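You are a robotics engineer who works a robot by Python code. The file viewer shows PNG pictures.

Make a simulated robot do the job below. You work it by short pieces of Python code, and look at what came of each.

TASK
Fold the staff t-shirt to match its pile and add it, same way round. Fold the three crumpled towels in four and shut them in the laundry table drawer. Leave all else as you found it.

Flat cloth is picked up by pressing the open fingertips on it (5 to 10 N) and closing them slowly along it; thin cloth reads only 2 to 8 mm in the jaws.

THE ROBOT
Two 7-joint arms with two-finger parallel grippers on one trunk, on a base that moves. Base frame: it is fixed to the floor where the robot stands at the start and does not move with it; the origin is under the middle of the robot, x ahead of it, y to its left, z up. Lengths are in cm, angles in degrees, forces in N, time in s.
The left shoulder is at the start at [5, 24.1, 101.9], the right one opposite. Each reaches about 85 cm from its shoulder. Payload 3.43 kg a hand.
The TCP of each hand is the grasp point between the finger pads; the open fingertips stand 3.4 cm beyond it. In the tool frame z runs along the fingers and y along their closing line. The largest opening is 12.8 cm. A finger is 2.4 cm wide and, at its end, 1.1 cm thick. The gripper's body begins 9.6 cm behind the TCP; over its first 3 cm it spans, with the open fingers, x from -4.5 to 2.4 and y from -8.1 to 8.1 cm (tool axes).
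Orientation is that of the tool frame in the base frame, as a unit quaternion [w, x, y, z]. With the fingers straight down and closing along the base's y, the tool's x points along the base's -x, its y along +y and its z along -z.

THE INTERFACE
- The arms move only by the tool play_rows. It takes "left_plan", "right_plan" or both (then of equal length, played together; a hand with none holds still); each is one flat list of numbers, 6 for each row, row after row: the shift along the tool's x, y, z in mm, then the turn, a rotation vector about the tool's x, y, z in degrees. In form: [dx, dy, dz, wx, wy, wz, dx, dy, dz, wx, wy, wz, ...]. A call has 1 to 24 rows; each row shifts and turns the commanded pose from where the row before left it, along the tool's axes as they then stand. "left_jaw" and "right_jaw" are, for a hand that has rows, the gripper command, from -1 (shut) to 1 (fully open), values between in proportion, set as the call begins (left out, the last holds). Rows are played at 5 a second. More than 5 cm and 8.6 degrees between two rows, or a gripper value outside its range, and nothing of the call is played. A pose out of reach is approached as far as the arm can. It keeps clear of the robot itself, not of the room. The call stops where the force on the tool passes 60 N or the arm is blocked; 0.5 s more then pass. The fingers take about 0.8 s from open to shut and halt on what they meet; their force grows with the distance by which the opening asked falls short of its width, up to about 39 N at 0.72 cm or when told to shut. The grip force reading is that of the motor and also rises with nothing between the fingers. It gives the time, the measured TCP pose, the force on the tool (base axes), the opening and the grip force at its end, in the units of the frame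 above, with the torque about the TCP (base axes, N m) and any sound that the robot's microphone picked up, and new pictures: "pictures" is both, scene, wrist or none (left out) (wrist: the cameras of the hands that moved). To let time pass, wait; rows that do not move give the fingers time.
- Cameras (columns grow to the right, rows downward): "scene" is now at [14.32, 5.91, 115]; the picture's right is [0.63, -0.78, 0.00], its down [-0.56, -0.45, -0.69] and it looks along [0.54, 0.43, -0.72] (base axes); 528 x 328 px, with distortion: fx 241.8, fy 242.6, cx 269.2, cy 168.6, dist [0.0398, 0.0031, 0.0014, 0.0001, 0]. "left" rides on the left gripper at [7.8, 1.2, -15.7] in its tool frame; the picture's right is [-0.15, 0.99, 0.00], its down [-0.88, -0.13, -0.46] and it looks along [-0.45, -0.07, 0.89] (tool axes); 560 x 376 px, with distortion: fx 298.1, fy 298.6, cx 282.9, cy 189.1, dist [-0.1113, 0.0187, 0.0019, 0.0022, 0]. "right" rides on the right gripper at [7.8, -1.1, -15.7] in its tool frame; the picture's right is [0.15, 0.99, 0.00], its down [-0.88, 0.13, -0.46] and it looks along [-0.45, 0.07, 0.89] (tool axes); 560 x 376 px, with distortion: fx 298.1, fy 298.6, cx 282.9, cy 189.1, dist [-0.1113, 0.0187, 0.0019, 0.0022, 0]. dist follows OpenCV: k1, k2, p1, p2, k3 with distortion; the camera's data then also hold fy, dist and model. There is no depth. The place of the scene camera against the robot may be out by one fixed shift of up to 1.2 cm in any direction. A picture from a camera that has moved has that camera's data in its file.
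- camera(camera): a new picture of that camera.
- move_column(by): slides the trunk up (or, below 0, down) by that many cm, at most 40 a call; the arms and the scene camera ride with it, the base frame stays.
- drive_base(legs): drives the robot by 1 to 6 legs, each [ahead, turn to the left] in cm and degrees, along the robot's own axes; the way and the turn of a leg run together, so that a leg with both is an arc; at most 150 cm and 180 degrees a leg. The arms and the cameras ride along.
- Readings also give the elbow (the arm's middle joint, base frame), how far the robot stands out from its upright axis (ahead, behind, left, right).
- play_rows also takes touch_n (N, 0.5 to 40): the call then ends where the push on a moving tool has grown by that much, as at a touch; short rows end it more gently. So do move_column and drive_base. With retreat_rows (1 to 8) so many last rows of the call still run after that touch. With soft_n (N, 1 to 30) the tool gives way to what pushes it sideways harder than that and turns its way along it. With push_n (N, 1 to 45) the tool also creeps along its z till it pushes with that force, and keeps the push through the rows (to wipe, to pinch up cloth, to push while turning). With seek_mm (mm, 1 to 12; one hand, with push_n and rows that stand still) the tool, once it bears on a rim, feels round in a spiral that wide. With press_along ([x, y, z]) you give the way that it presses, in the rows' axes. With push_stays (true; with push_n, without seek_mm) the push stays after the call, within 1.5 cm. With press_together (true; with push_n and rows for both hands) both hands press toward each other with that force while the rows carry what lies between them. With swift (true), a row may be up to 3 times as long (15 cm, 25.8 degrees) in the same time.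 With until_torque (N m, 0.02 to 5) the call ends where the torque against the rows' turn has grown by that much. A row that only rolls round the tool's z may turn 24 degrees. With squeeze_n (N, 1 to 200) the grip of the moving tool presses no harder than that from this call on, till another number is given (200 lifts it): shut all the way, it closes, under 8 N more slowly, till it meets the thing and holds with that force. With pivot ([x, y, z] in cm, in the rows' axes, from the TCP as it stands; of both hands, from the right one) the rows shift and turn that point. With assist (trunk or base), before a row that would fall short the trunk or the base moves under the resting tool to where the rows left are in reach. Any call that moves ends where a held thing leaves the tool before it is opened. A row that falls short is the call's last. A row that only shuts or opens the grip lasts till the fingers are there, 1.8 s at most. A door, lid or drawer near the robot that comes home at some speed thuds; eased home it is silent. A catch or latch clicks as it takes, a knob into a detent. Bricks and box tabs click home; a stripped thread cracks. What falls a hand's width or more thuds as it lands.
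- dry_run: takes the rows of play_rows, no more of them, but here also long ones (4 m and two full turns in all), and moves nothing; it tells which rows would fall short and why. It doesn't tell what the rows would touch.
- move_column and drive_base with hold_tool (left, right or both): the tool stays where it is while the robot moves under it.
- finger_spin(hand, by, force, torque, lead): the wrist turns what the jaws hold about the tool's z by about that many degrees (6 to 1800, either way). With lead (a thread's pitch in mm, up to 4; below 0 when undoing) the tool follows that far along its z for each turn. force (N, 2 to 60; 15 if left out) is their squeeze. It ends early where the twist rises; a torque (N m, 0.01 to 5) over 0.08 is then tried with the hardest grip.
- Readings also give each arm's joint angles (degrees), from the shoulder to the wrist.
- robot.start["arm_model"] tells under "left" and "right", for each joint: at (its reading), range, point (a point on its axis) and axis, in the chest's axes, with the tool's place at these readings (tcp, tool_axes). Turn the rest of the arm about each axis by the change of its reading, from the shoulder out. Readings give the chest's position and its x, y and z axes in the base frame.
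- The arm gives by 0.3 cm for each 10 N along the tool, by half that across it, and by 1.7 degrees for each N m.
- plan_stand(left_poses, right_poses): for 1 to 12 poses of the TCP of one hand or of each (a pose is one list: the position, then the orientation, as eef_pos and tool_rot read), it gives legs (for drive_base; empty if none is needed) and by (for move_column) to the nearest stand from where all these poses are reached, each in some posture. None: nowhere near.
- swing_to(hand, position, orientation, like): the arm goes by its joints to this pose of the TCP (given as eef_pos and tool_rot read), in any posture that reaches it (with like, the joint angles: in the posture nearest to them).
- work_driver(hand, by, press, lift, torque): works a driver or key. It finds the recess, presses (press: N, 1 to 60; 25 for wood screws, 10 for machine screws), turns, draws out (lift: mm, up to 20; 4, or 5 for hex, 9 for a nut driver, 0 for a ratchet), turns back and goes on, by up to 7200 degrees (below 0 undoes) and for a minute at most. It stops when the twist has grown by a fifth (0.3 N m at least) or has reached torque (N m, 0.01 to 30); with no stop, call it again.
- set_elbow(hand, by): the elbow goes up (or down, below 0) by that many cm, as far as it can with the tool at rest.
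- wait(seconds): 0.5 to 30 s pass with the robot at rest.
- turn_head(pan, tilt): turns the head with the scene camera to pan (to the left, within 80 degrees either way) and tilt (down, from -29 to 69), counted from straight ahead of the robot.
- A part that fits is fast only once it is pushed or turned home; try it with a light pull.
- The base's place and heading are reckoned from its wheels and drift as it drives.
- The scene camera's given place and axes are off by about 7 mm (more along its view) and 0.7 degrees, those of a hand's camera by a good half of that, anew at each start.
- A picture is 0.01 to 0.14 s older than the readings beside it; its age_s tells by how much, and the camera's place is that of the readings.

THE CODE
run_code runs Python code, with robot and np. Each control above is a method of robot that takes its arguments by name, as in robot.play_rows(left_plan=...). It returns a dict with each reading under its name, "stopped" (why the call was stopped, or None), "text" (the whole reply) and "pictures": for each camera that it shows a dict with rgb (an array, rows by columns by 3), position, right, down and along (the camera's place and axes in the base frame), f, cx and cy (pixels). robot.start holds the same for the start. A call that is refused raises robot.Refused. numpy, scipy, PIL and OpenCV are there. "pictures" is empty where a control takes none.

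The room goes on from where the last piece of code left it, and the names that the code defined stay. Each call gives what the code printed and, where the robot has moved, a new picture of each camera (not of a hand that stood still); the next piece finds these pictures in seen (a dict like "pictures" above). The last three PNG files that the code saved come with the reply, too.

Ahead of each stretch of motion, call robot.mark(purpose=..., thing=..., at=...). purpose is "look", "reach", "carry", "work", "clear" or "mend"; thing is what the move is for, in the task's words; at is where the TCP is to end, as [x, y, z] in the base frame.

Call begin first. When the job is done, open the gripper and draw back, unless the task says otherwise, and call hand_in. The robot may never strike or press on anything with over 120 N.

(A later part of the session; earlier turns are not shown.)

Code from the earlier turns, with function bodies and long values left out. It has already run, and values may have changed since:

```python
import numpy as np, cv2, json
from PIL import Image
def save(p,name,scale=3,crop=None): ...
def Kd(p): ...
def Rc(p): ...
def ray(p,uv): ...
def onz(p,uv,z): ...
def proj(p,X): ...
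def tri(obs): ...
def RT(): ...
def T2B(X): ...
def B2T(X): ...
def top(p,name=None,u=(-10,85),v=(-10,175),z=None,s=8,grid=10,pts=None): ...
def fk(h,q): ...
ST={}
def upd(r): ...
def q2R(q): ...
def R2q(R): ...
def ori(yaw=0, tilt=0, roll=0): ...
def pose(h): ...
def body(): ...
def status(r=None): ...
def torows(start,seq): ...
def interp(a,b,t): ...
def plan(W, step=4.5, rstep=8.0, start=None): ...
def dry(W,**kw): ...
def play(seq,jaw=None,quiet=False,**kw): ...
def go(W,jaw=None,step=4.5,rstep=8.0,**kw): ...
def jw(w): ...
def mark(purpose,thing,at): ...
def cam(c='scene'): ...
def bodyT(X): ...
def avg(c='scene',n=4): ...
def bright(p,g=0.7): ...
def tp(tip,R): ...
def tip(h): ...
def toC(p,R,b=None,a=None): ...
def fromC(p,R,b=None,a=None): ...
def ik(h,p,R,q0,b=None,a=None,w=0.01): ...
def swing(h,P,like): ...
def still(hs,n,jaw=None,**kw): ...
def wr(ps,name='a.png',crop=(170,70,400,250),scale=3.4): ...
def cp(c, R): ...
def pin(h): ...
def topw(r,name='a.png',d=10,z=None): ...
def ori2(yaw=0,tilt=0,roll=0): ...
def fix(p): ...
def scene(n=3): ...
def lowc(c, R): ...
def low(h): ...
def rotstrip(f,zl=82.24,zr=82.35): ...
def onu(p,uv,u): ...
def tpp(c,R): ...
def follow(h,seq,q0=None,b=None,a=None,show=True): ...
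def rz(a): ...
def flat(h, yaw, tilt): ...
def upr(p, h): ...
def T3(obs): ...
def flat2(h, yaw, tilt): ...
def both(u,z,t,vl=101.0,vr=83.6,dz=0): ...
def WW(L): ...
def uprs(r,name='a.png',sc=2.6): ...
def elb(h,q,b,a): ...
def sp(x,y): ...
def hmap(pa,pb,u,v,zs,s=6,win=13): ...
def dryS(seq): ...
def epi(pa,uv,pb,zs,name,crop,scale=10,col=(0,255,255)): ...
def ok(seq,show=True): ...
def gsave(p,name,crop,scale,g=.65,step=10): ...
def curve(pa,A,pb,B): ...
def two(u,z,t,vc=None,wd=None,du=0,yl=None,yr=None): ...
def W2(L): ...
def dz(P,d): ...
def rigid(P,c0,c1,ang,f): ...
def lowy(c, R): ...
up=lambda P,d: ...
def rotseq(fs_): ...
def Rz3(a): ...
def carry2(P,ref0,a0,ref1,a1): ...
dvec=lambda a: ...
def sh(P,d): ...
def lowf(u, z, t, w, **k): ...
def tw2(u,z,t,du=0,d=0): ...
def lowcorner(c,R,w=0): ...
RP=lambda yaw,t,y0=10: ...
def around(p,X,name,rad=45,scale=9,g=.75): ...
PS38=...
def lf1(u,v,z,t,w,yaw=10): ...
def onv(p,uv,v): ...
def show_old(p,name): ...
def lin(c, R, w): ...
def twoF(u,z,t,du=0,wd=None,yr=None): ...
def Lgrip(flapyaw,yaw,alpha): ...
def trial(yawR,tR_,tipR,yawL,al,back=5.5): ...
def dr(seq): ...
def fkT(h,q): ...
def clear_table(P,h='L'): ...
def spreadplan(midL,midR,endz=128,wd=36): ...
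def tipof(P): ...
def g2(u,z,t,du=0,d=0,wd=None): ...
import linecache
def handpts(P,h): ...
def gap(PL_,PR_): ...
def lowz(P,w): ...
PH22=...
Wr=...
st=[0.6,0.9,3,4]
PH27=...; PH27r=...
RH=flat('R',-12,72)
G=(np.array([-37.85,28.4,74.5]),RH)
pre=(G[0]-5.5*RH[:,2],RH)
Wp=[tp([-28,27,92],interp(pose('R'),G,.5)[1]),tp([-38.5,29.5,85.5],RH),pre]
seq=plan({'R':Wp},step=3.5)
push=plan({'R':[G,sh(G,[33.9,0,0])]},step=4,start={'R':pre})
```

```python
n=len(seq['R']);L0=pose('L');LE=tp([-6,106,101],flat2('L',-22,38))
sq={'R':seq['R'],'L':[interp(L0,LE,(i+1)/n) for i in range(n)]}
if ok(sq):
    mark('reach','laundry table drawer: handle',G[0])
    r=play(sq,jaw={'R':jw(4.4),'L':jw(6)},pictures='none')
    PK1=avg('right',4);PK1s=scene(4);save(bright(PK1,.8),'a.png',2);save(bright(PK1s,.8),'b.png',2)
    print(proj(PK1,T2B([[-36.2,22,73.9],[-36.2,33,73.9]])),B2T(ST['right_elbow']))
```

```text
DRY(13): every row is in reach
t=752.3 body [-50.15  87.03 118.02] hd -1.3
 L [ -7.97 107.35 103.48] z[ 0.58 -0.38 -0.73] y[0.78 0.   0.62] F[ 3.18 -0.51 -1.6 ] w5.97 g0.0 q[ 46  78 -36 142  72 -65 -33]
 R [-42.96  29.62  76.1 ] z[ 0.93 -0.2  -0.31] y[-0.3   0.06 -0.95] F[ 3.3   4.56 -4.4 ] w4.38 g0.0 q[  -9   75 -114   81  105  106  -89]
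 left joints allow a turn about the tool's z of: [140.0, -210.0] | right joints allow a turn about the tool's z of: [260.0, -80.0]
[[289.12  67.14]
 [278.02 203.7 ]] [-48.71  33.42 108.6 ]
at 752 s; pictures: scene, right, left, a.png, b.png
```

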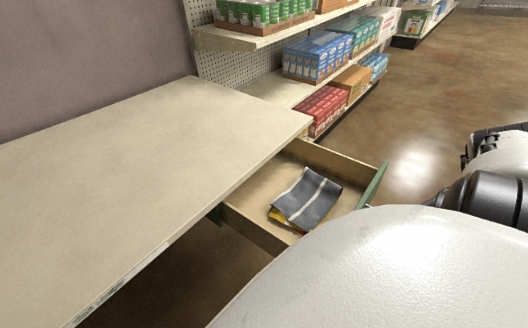

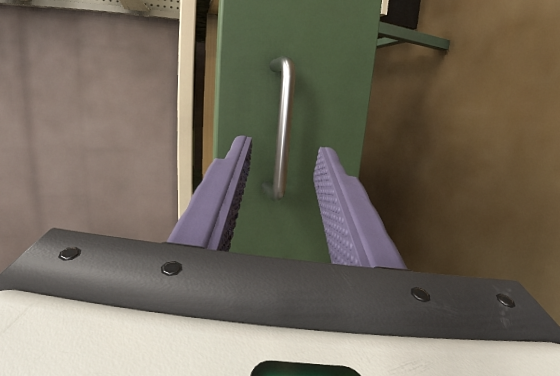

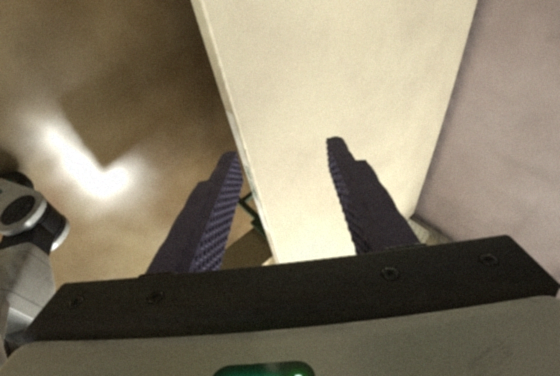

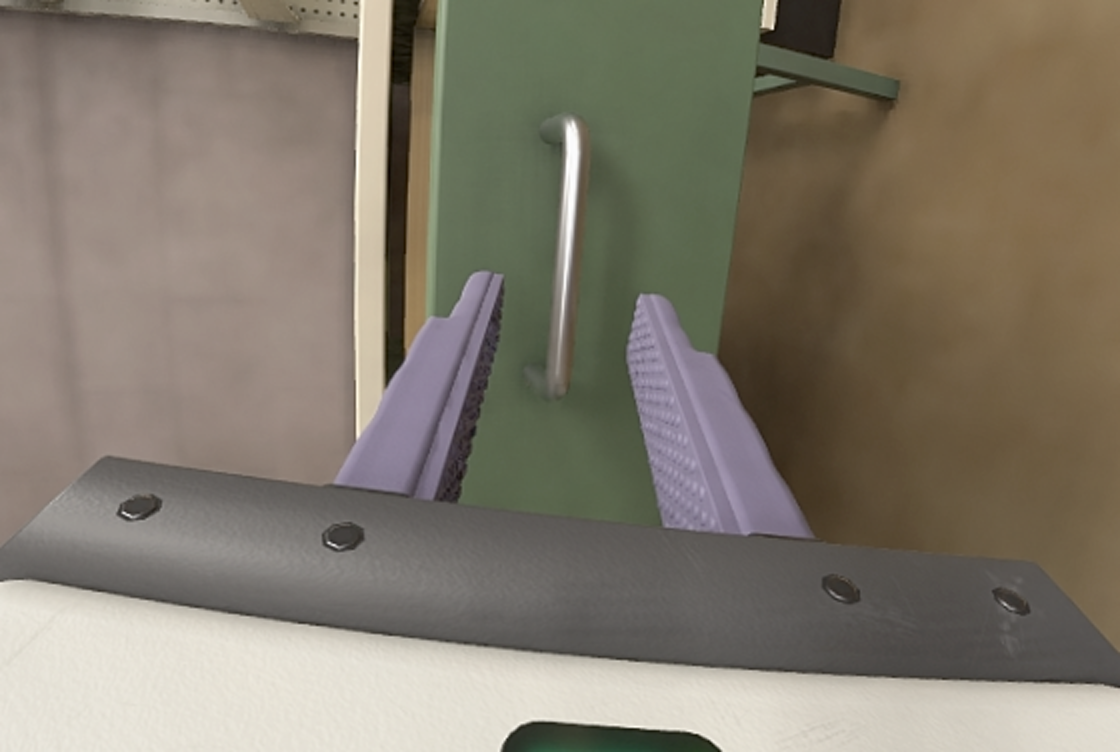

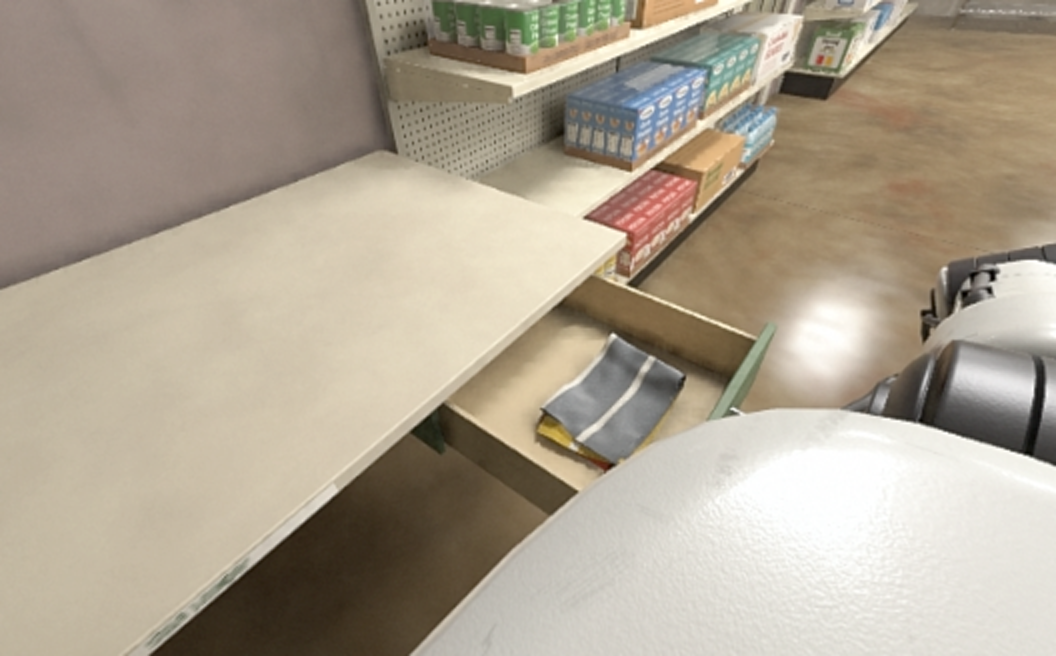

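```python
G2=(G[0]-0.3*RH[:,2],RH)
seq=plan({'R':[G2]},step=1.3)
push=plan({'R':[sh(G2,[34.2,0,0])]},step=3,start={'R':G2})
if ok({'R':seq['R']+push['R']}):
    r=play(seq,jaw={'R':jw(3.0)},touch_n=10,pictures='none')
    if not r['stopped']:
        r=still('R',1,jaw=-1,squeeze_n=200,pictures='none')
        if 0.6<ST['right_gripper_width']<1.6:
            mark('work','laundry table drawer: shut it',G2[0]+[33.9,0,0])
            r=go({'R':[sh(pose('R'),[3,0,0]),sh(pose('R'),[27,0,0]),sh(pose('R'),[30,0,0])]},step=[1,2,1],soft_n=8,pictures='none')
            PK2=scene(4);save(bright(PK2,.8),'b.png',2)
```

```text
DRY(16): every row is in reach
t=754.8 body [-50.14  87.02 118.02] hd -1.3
 L [ -7.95 107.36 103.48] z[ 0.57 -0.38 -0.73] y[0.79 0.   0.62] F[ 3.34 -0.34 -1.8 ] w5.97 g0.0 q[ 46  78 -36 142  72 -65 -33]
 R [-38.11  28.45  74.57] z[ 0.93 -0.2  -0.31] y[-0.31  0.07 -0.95] F[ 0.52  5.37 -3.6 ] w2.98 g0.1 q[  -4   77 -111   81  104   96  -88]
 right joints allow a turn about the tool's z of: [260.0, -80.0]
t=755.5 body [-50.15  87.03 118.01] hd -1.3
 L [ -7.95 107.37 103.48] z[ 0.57 -0.38 -0.73] y[0.79 0.   0.62] F[ 3.49 -0.18 -1.8 ] w5.97 g0.1 q[ 46  78 -36 142  72 -65 -33]
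 R [-38.12  28.45  74.55] z[ 0.93 -0.2  -0.31] y[-0.31  0.05 -0.95] F[ 0.42  5.4  -4.  ] w1.17 g39.1 q[  -4   77 -111   81  104   97  -90]
 right joints allow a turn about the tool's z of: [260.0, -80.0]
t=759.5 body [-50.15  87.03 118.02] hd -1.3
 L [ -8.04 107.41 103.52] z[ 0.57 -0.38 -0.73] y[0.79 0.   0.62] F[ 3.27 -0.22 -1.6 ] w5.97 g0.0 q[ 46  78 -36 142  72 -65 -33]
 R [-9.01 28.38 74.55] z[ 0.93 -0.19 -0.32] y[-0.32  0.04 -0.95] F[-16.47   9.99  -2.9 ] w1.14 g38.8 q[  22   77  -88   80  106   49 -102]
 right joints allow a turn about the tool's z of: [270.0, -70.0]
at 760 s; pictures: scene, right, b.png
```

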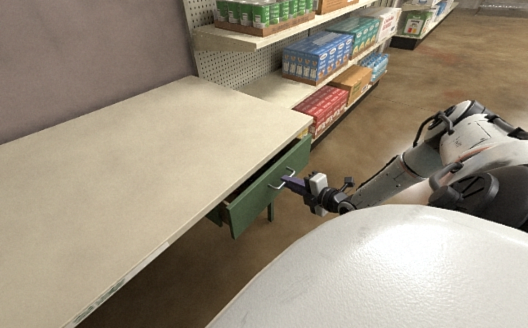

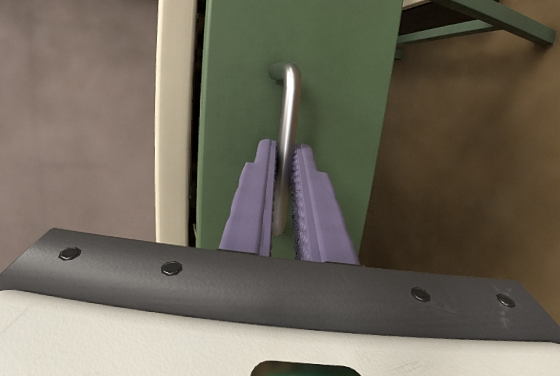

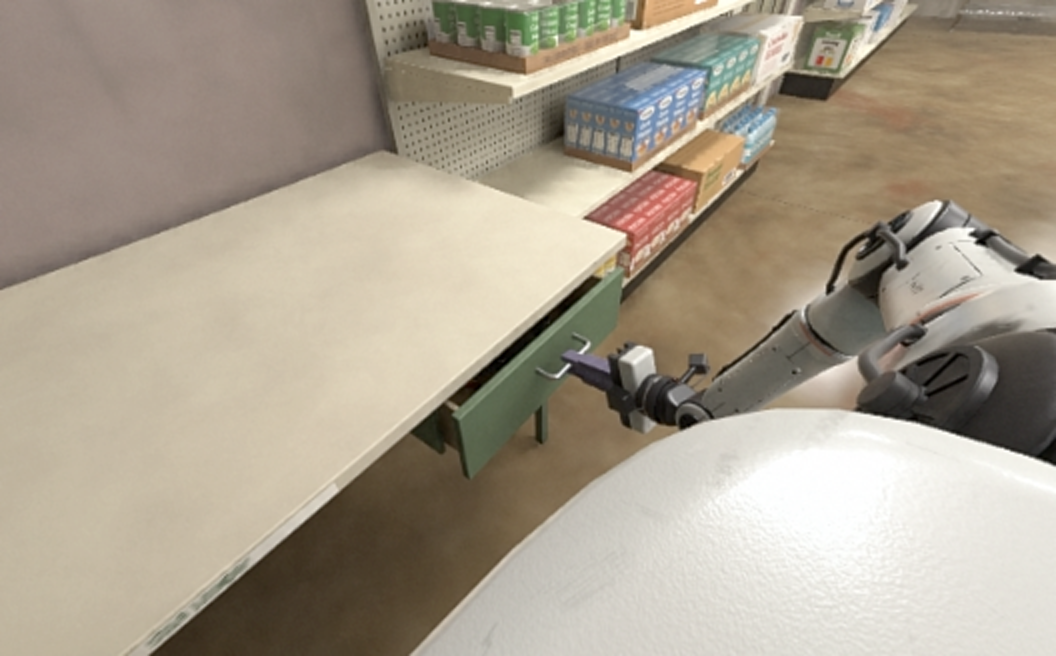

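```python
p0=pose('R')
seq=plan({'R':[sh(p0,[3.4,0,0]),sh(p0,[5.6,0,0])]},step=[0.5,0.22])
if ok(seq):
    r=play(seq,touch_n=12,pictures='none')
    print(r['text'][-500:])
    PK3=scene(4);gsave(PK3,'b.png',(180,100,360,260),5.5,g=.7)
```

```text
DRY(17): every row is in reach
t=763.4 body [-50.11  87.02 118.02] hd -1.3
 L [ -7.98 107.41 103.5 ] z[ 0.57 -0.38 -0.73] y[0.79 0.   0.62] F[ 2.13 -0.2  -1.  ] w5.97 g0.1 q[ 46  78 -36 142  72 -65 -33]
 R [-4.31 28.31 74.47] z[ 0.93 -0.19 -0.32] y[-0.32  0.01 -0.95] F[-2.47  4.78 -1.4 ] w1.07 g39.0 q[  25   72  -85   75  105   42 -104]
 STOPPED: stopped in row 17 (right hand): the force on the tool changed by as much as was asked; the commanded pose now lies on the row's line, as far along as the tool got
 right joints allow a turn about the tool's z of: [270.0, -70.0] | heard: thud | stopped in row 17 (right hand): the force on the tool changed by as much as was asked; the commanded pose now lies on the row's line, as far along as the tool got
turn about the tool's z of: [270.0, -70.0]
trunk travel left (down, up): [-35.1, 5.0]
robot x, y, heading: [-15.7, 77.18, 14.9]
stands out: [51.0, 28.0, 61.0, 65.0]
chest position: [-15.62, 77.36, 118.02]
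chest axes: [[0.9667, 0.2559, 0.0005], [-0.2559, 0.9667, -0.0004], [-0.0006, 0.0002, 1.0]]
head pan, tilt: [-52.1, 42.0]
heard: thud
stopped in row 17 (right hand): the force on the tool changed by as much as was asked; the commanded pose now lies on the row's line, as far along as the tool got
at 763 s; pictures: scene, right, b.png
```

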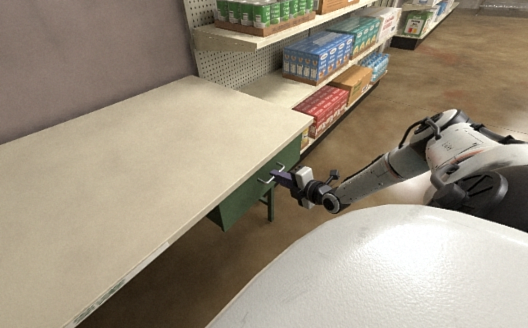

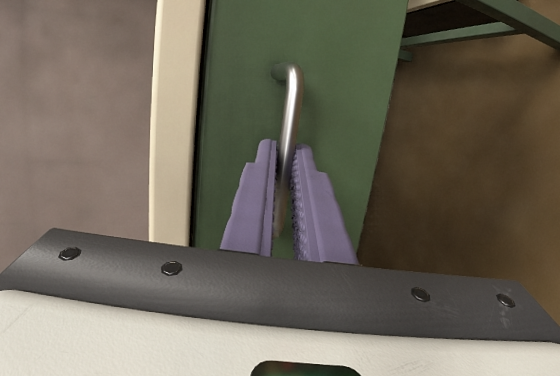

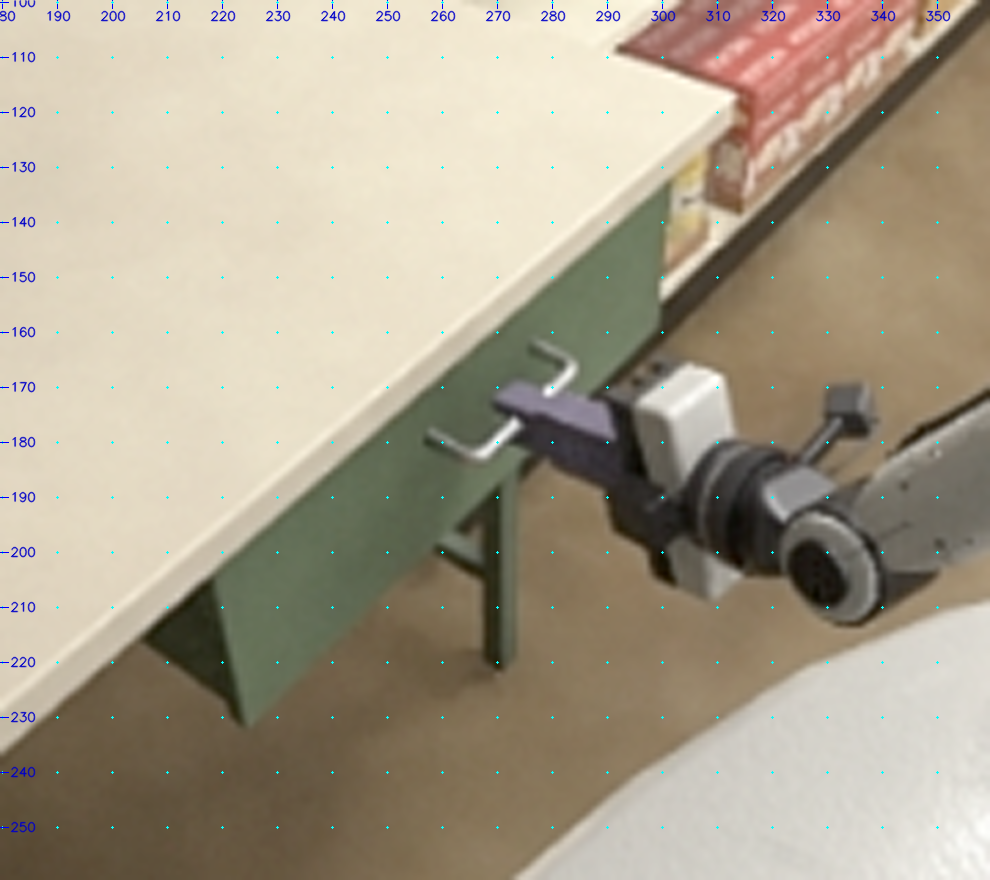

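```python
pr=pose('R')
Wr=[(pr[0]-5*pr[1][:,2],pr[1]),(np.array([-20,36,86.]),flat('R',-6,64))]
seq=plan({'R':Wr},step=[1.7,3.5])
if ok(seq):
    mark('clear','laundry table drawer',Wr[-1][0])
    r=still('R',2,jaw=jw(4.0),pictures='none')
    r=go({'R':Wr},step=[1.7,3.5],jaw={'R':jw(4.0)},pictures='none')
    PK4=scene(4);gsave(PK4,'a.png',(150,80,400,280),4.2,g=.7,step=20)
    PK4r=avg('right',3);save(bright(PK4r,.8),'c.png',2)
    r=upd(robot.turn_head(pan=32,tilt=38))
    PK5=scene(8);save(bright(PK5,.75),'b.png',2.3)
```

```text
DRY(8): every row is in reach
t=764.9 body [-50.15  87.03 118.02] hd -1.3
 L [ -7.94 107.34 103.49] z[ 0.57 -0.38 -0.73] y[0.79 0.   0.62] F[ 1.92  0.17 -1.1 ] w5.97 g0.1 q[ 46  78 -36 142  72 -65 -33]
 R [-4.42 28.23 74.48] z[ 0.93 -0.19 -0.32] y[-0.33  0.01 -0.95] F[ 0.76  4.05 -4.4 ] w3.97 g0.1 q[  25   73  -85   75  105   42 -104]
 right joints allow a turn about the tool's z of: [270.0, -70.0]
t=766.9 body [-50.14  87.02 118.02] hd -1.3
 L [ -7.92 107.29 103.48] z[ 0.57 -0.38 -0.73] y[0.79 0.   0.62] F[ 1.52 -0.13 -1.5 ] w5.97 g0.1 q[ 46  78 -36 142  72 -65 -33]
 R [-19.9   35.94  86.17] z[ 0.89 -0.09 -0.44] y[-0.44  0.07 -0.9 ] F[ 1.72  3.77 -5.1 ] w3.97 g0.0 q[  14  108  -90  122  107   52 -108]
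 right joints allow a turn about the tool's z of: [280.0, -60.0]
at 769 s; pictures: scene, right, a.png, c.png, b.png
```

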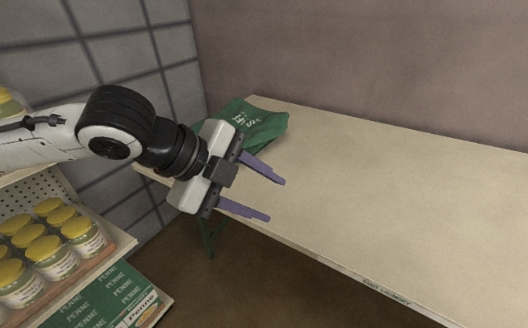

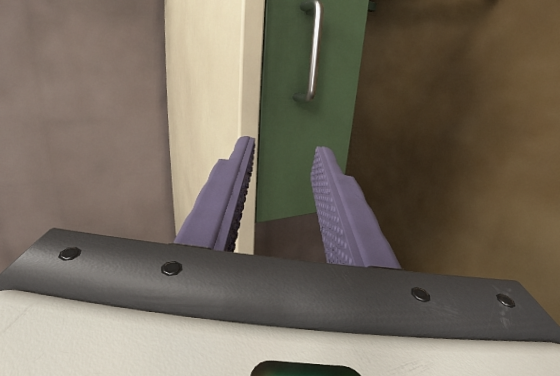

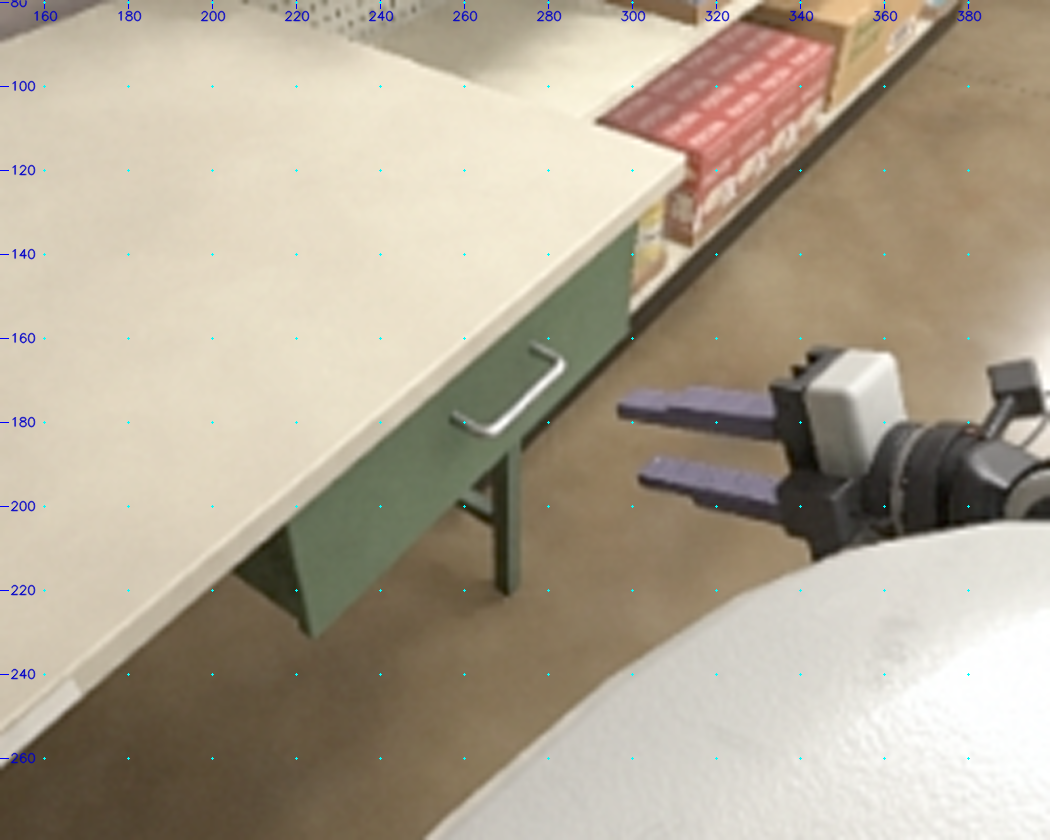

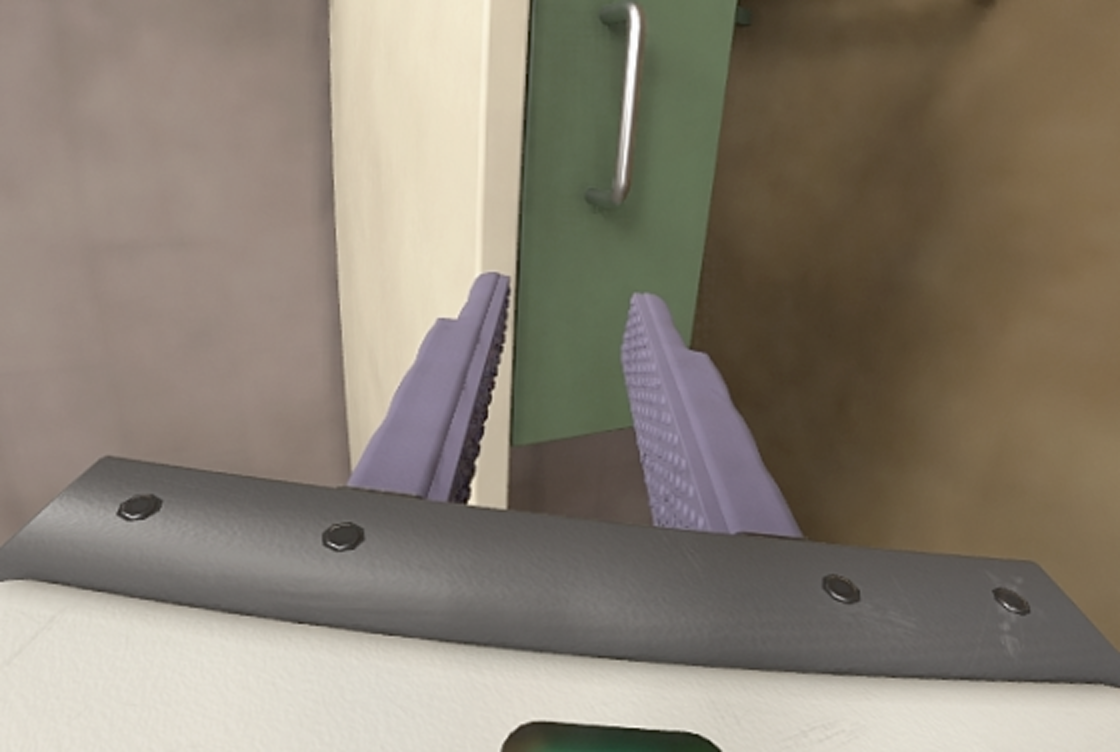

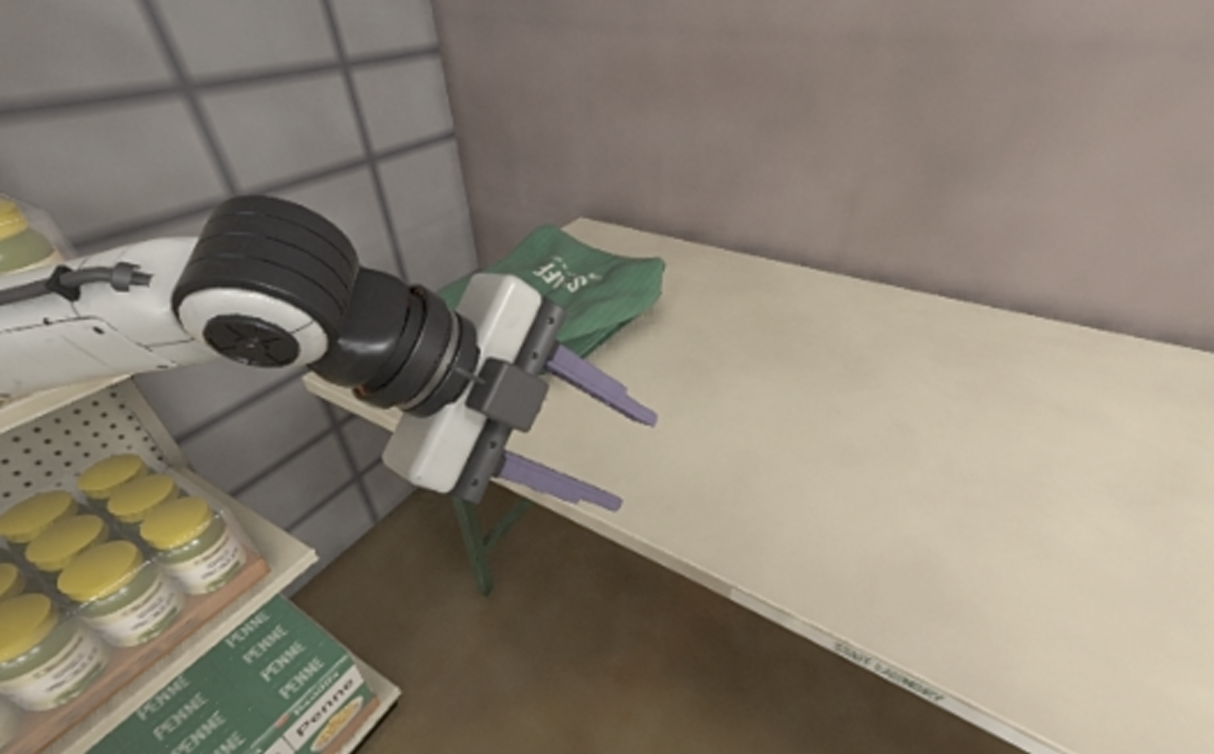

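```python
kw=dict(u=(5,62),v=(120,172),s=8,grid=10,z=88)
Image.fromarray(np.hstack([top(bright(p,.6),None,**kw) for p in (PS38,PH22,PK5)])).save('a.png')
gsave(PH22,'b.png',(0,95,170,215),6,g=.6,step=20)
status()
```

```text
t=768.8 body [-50.14  87.02 118.02] hd -1.3
 L [ -7.93 107.31 103.48] z[ 0.57 -0.38 -0.73] y[0.79 0.   0.62] F[ 1.55 -0.03 -1.7 ] w5.97 g0.0 q[ 46  78 -36 142  72 -65 -33]
 R [-19.86  35.93  86.13] z[ 0.89 -0.09 -0.44] y[-0.44  0.08 -0.9 ] F[ 1.62  3.8  -5.1 ] w3.97 g0.0 q[  14  108  -90  122  106   52 -108]
at 769 s; pictures: a.png, b.png
```

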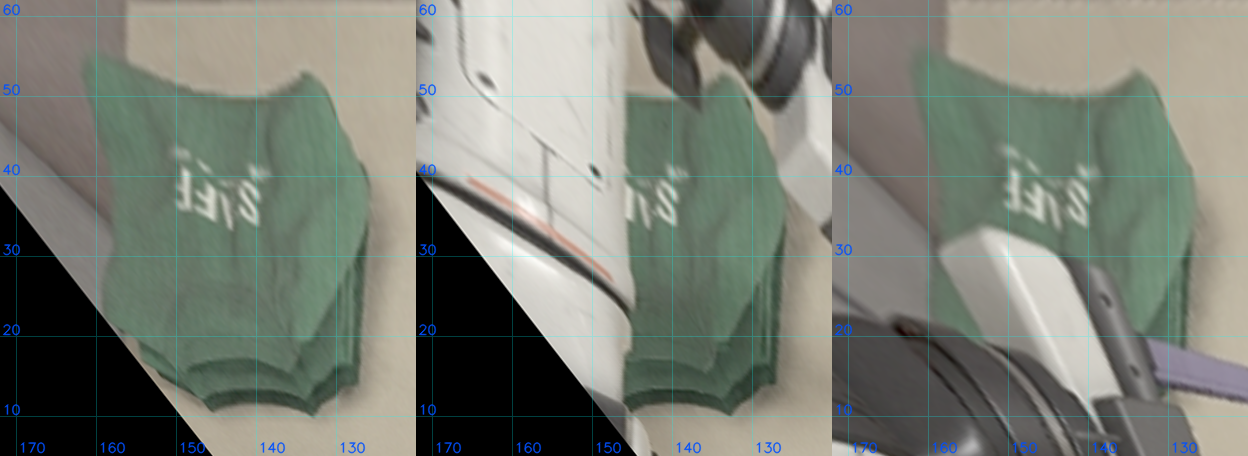

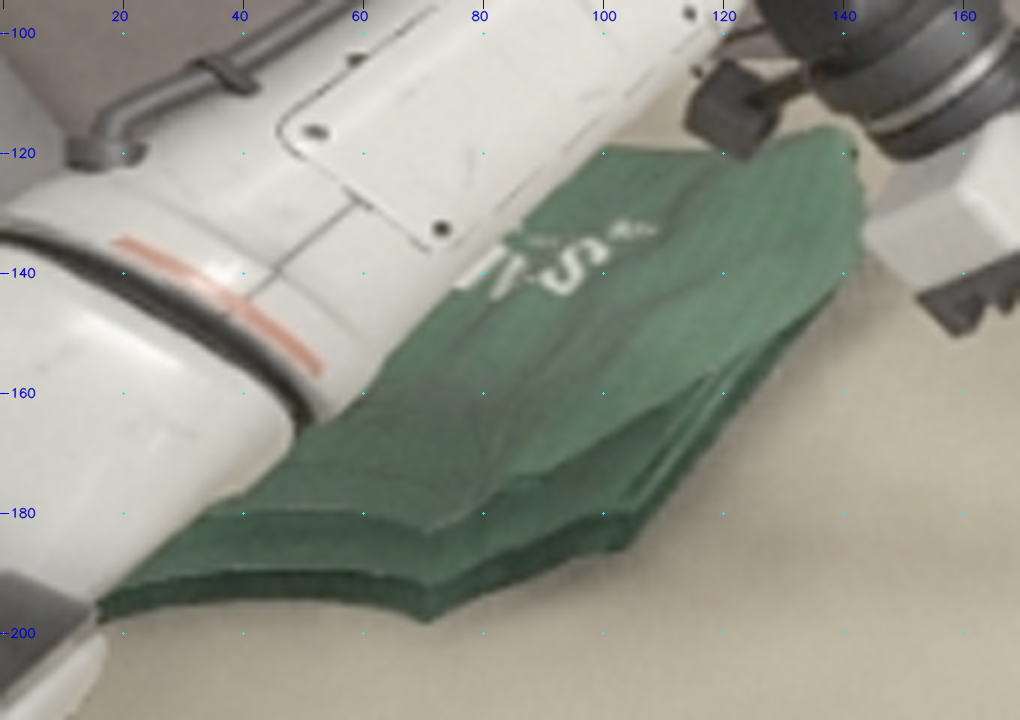

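Request:
hand_in()

```text
Handed in.
```

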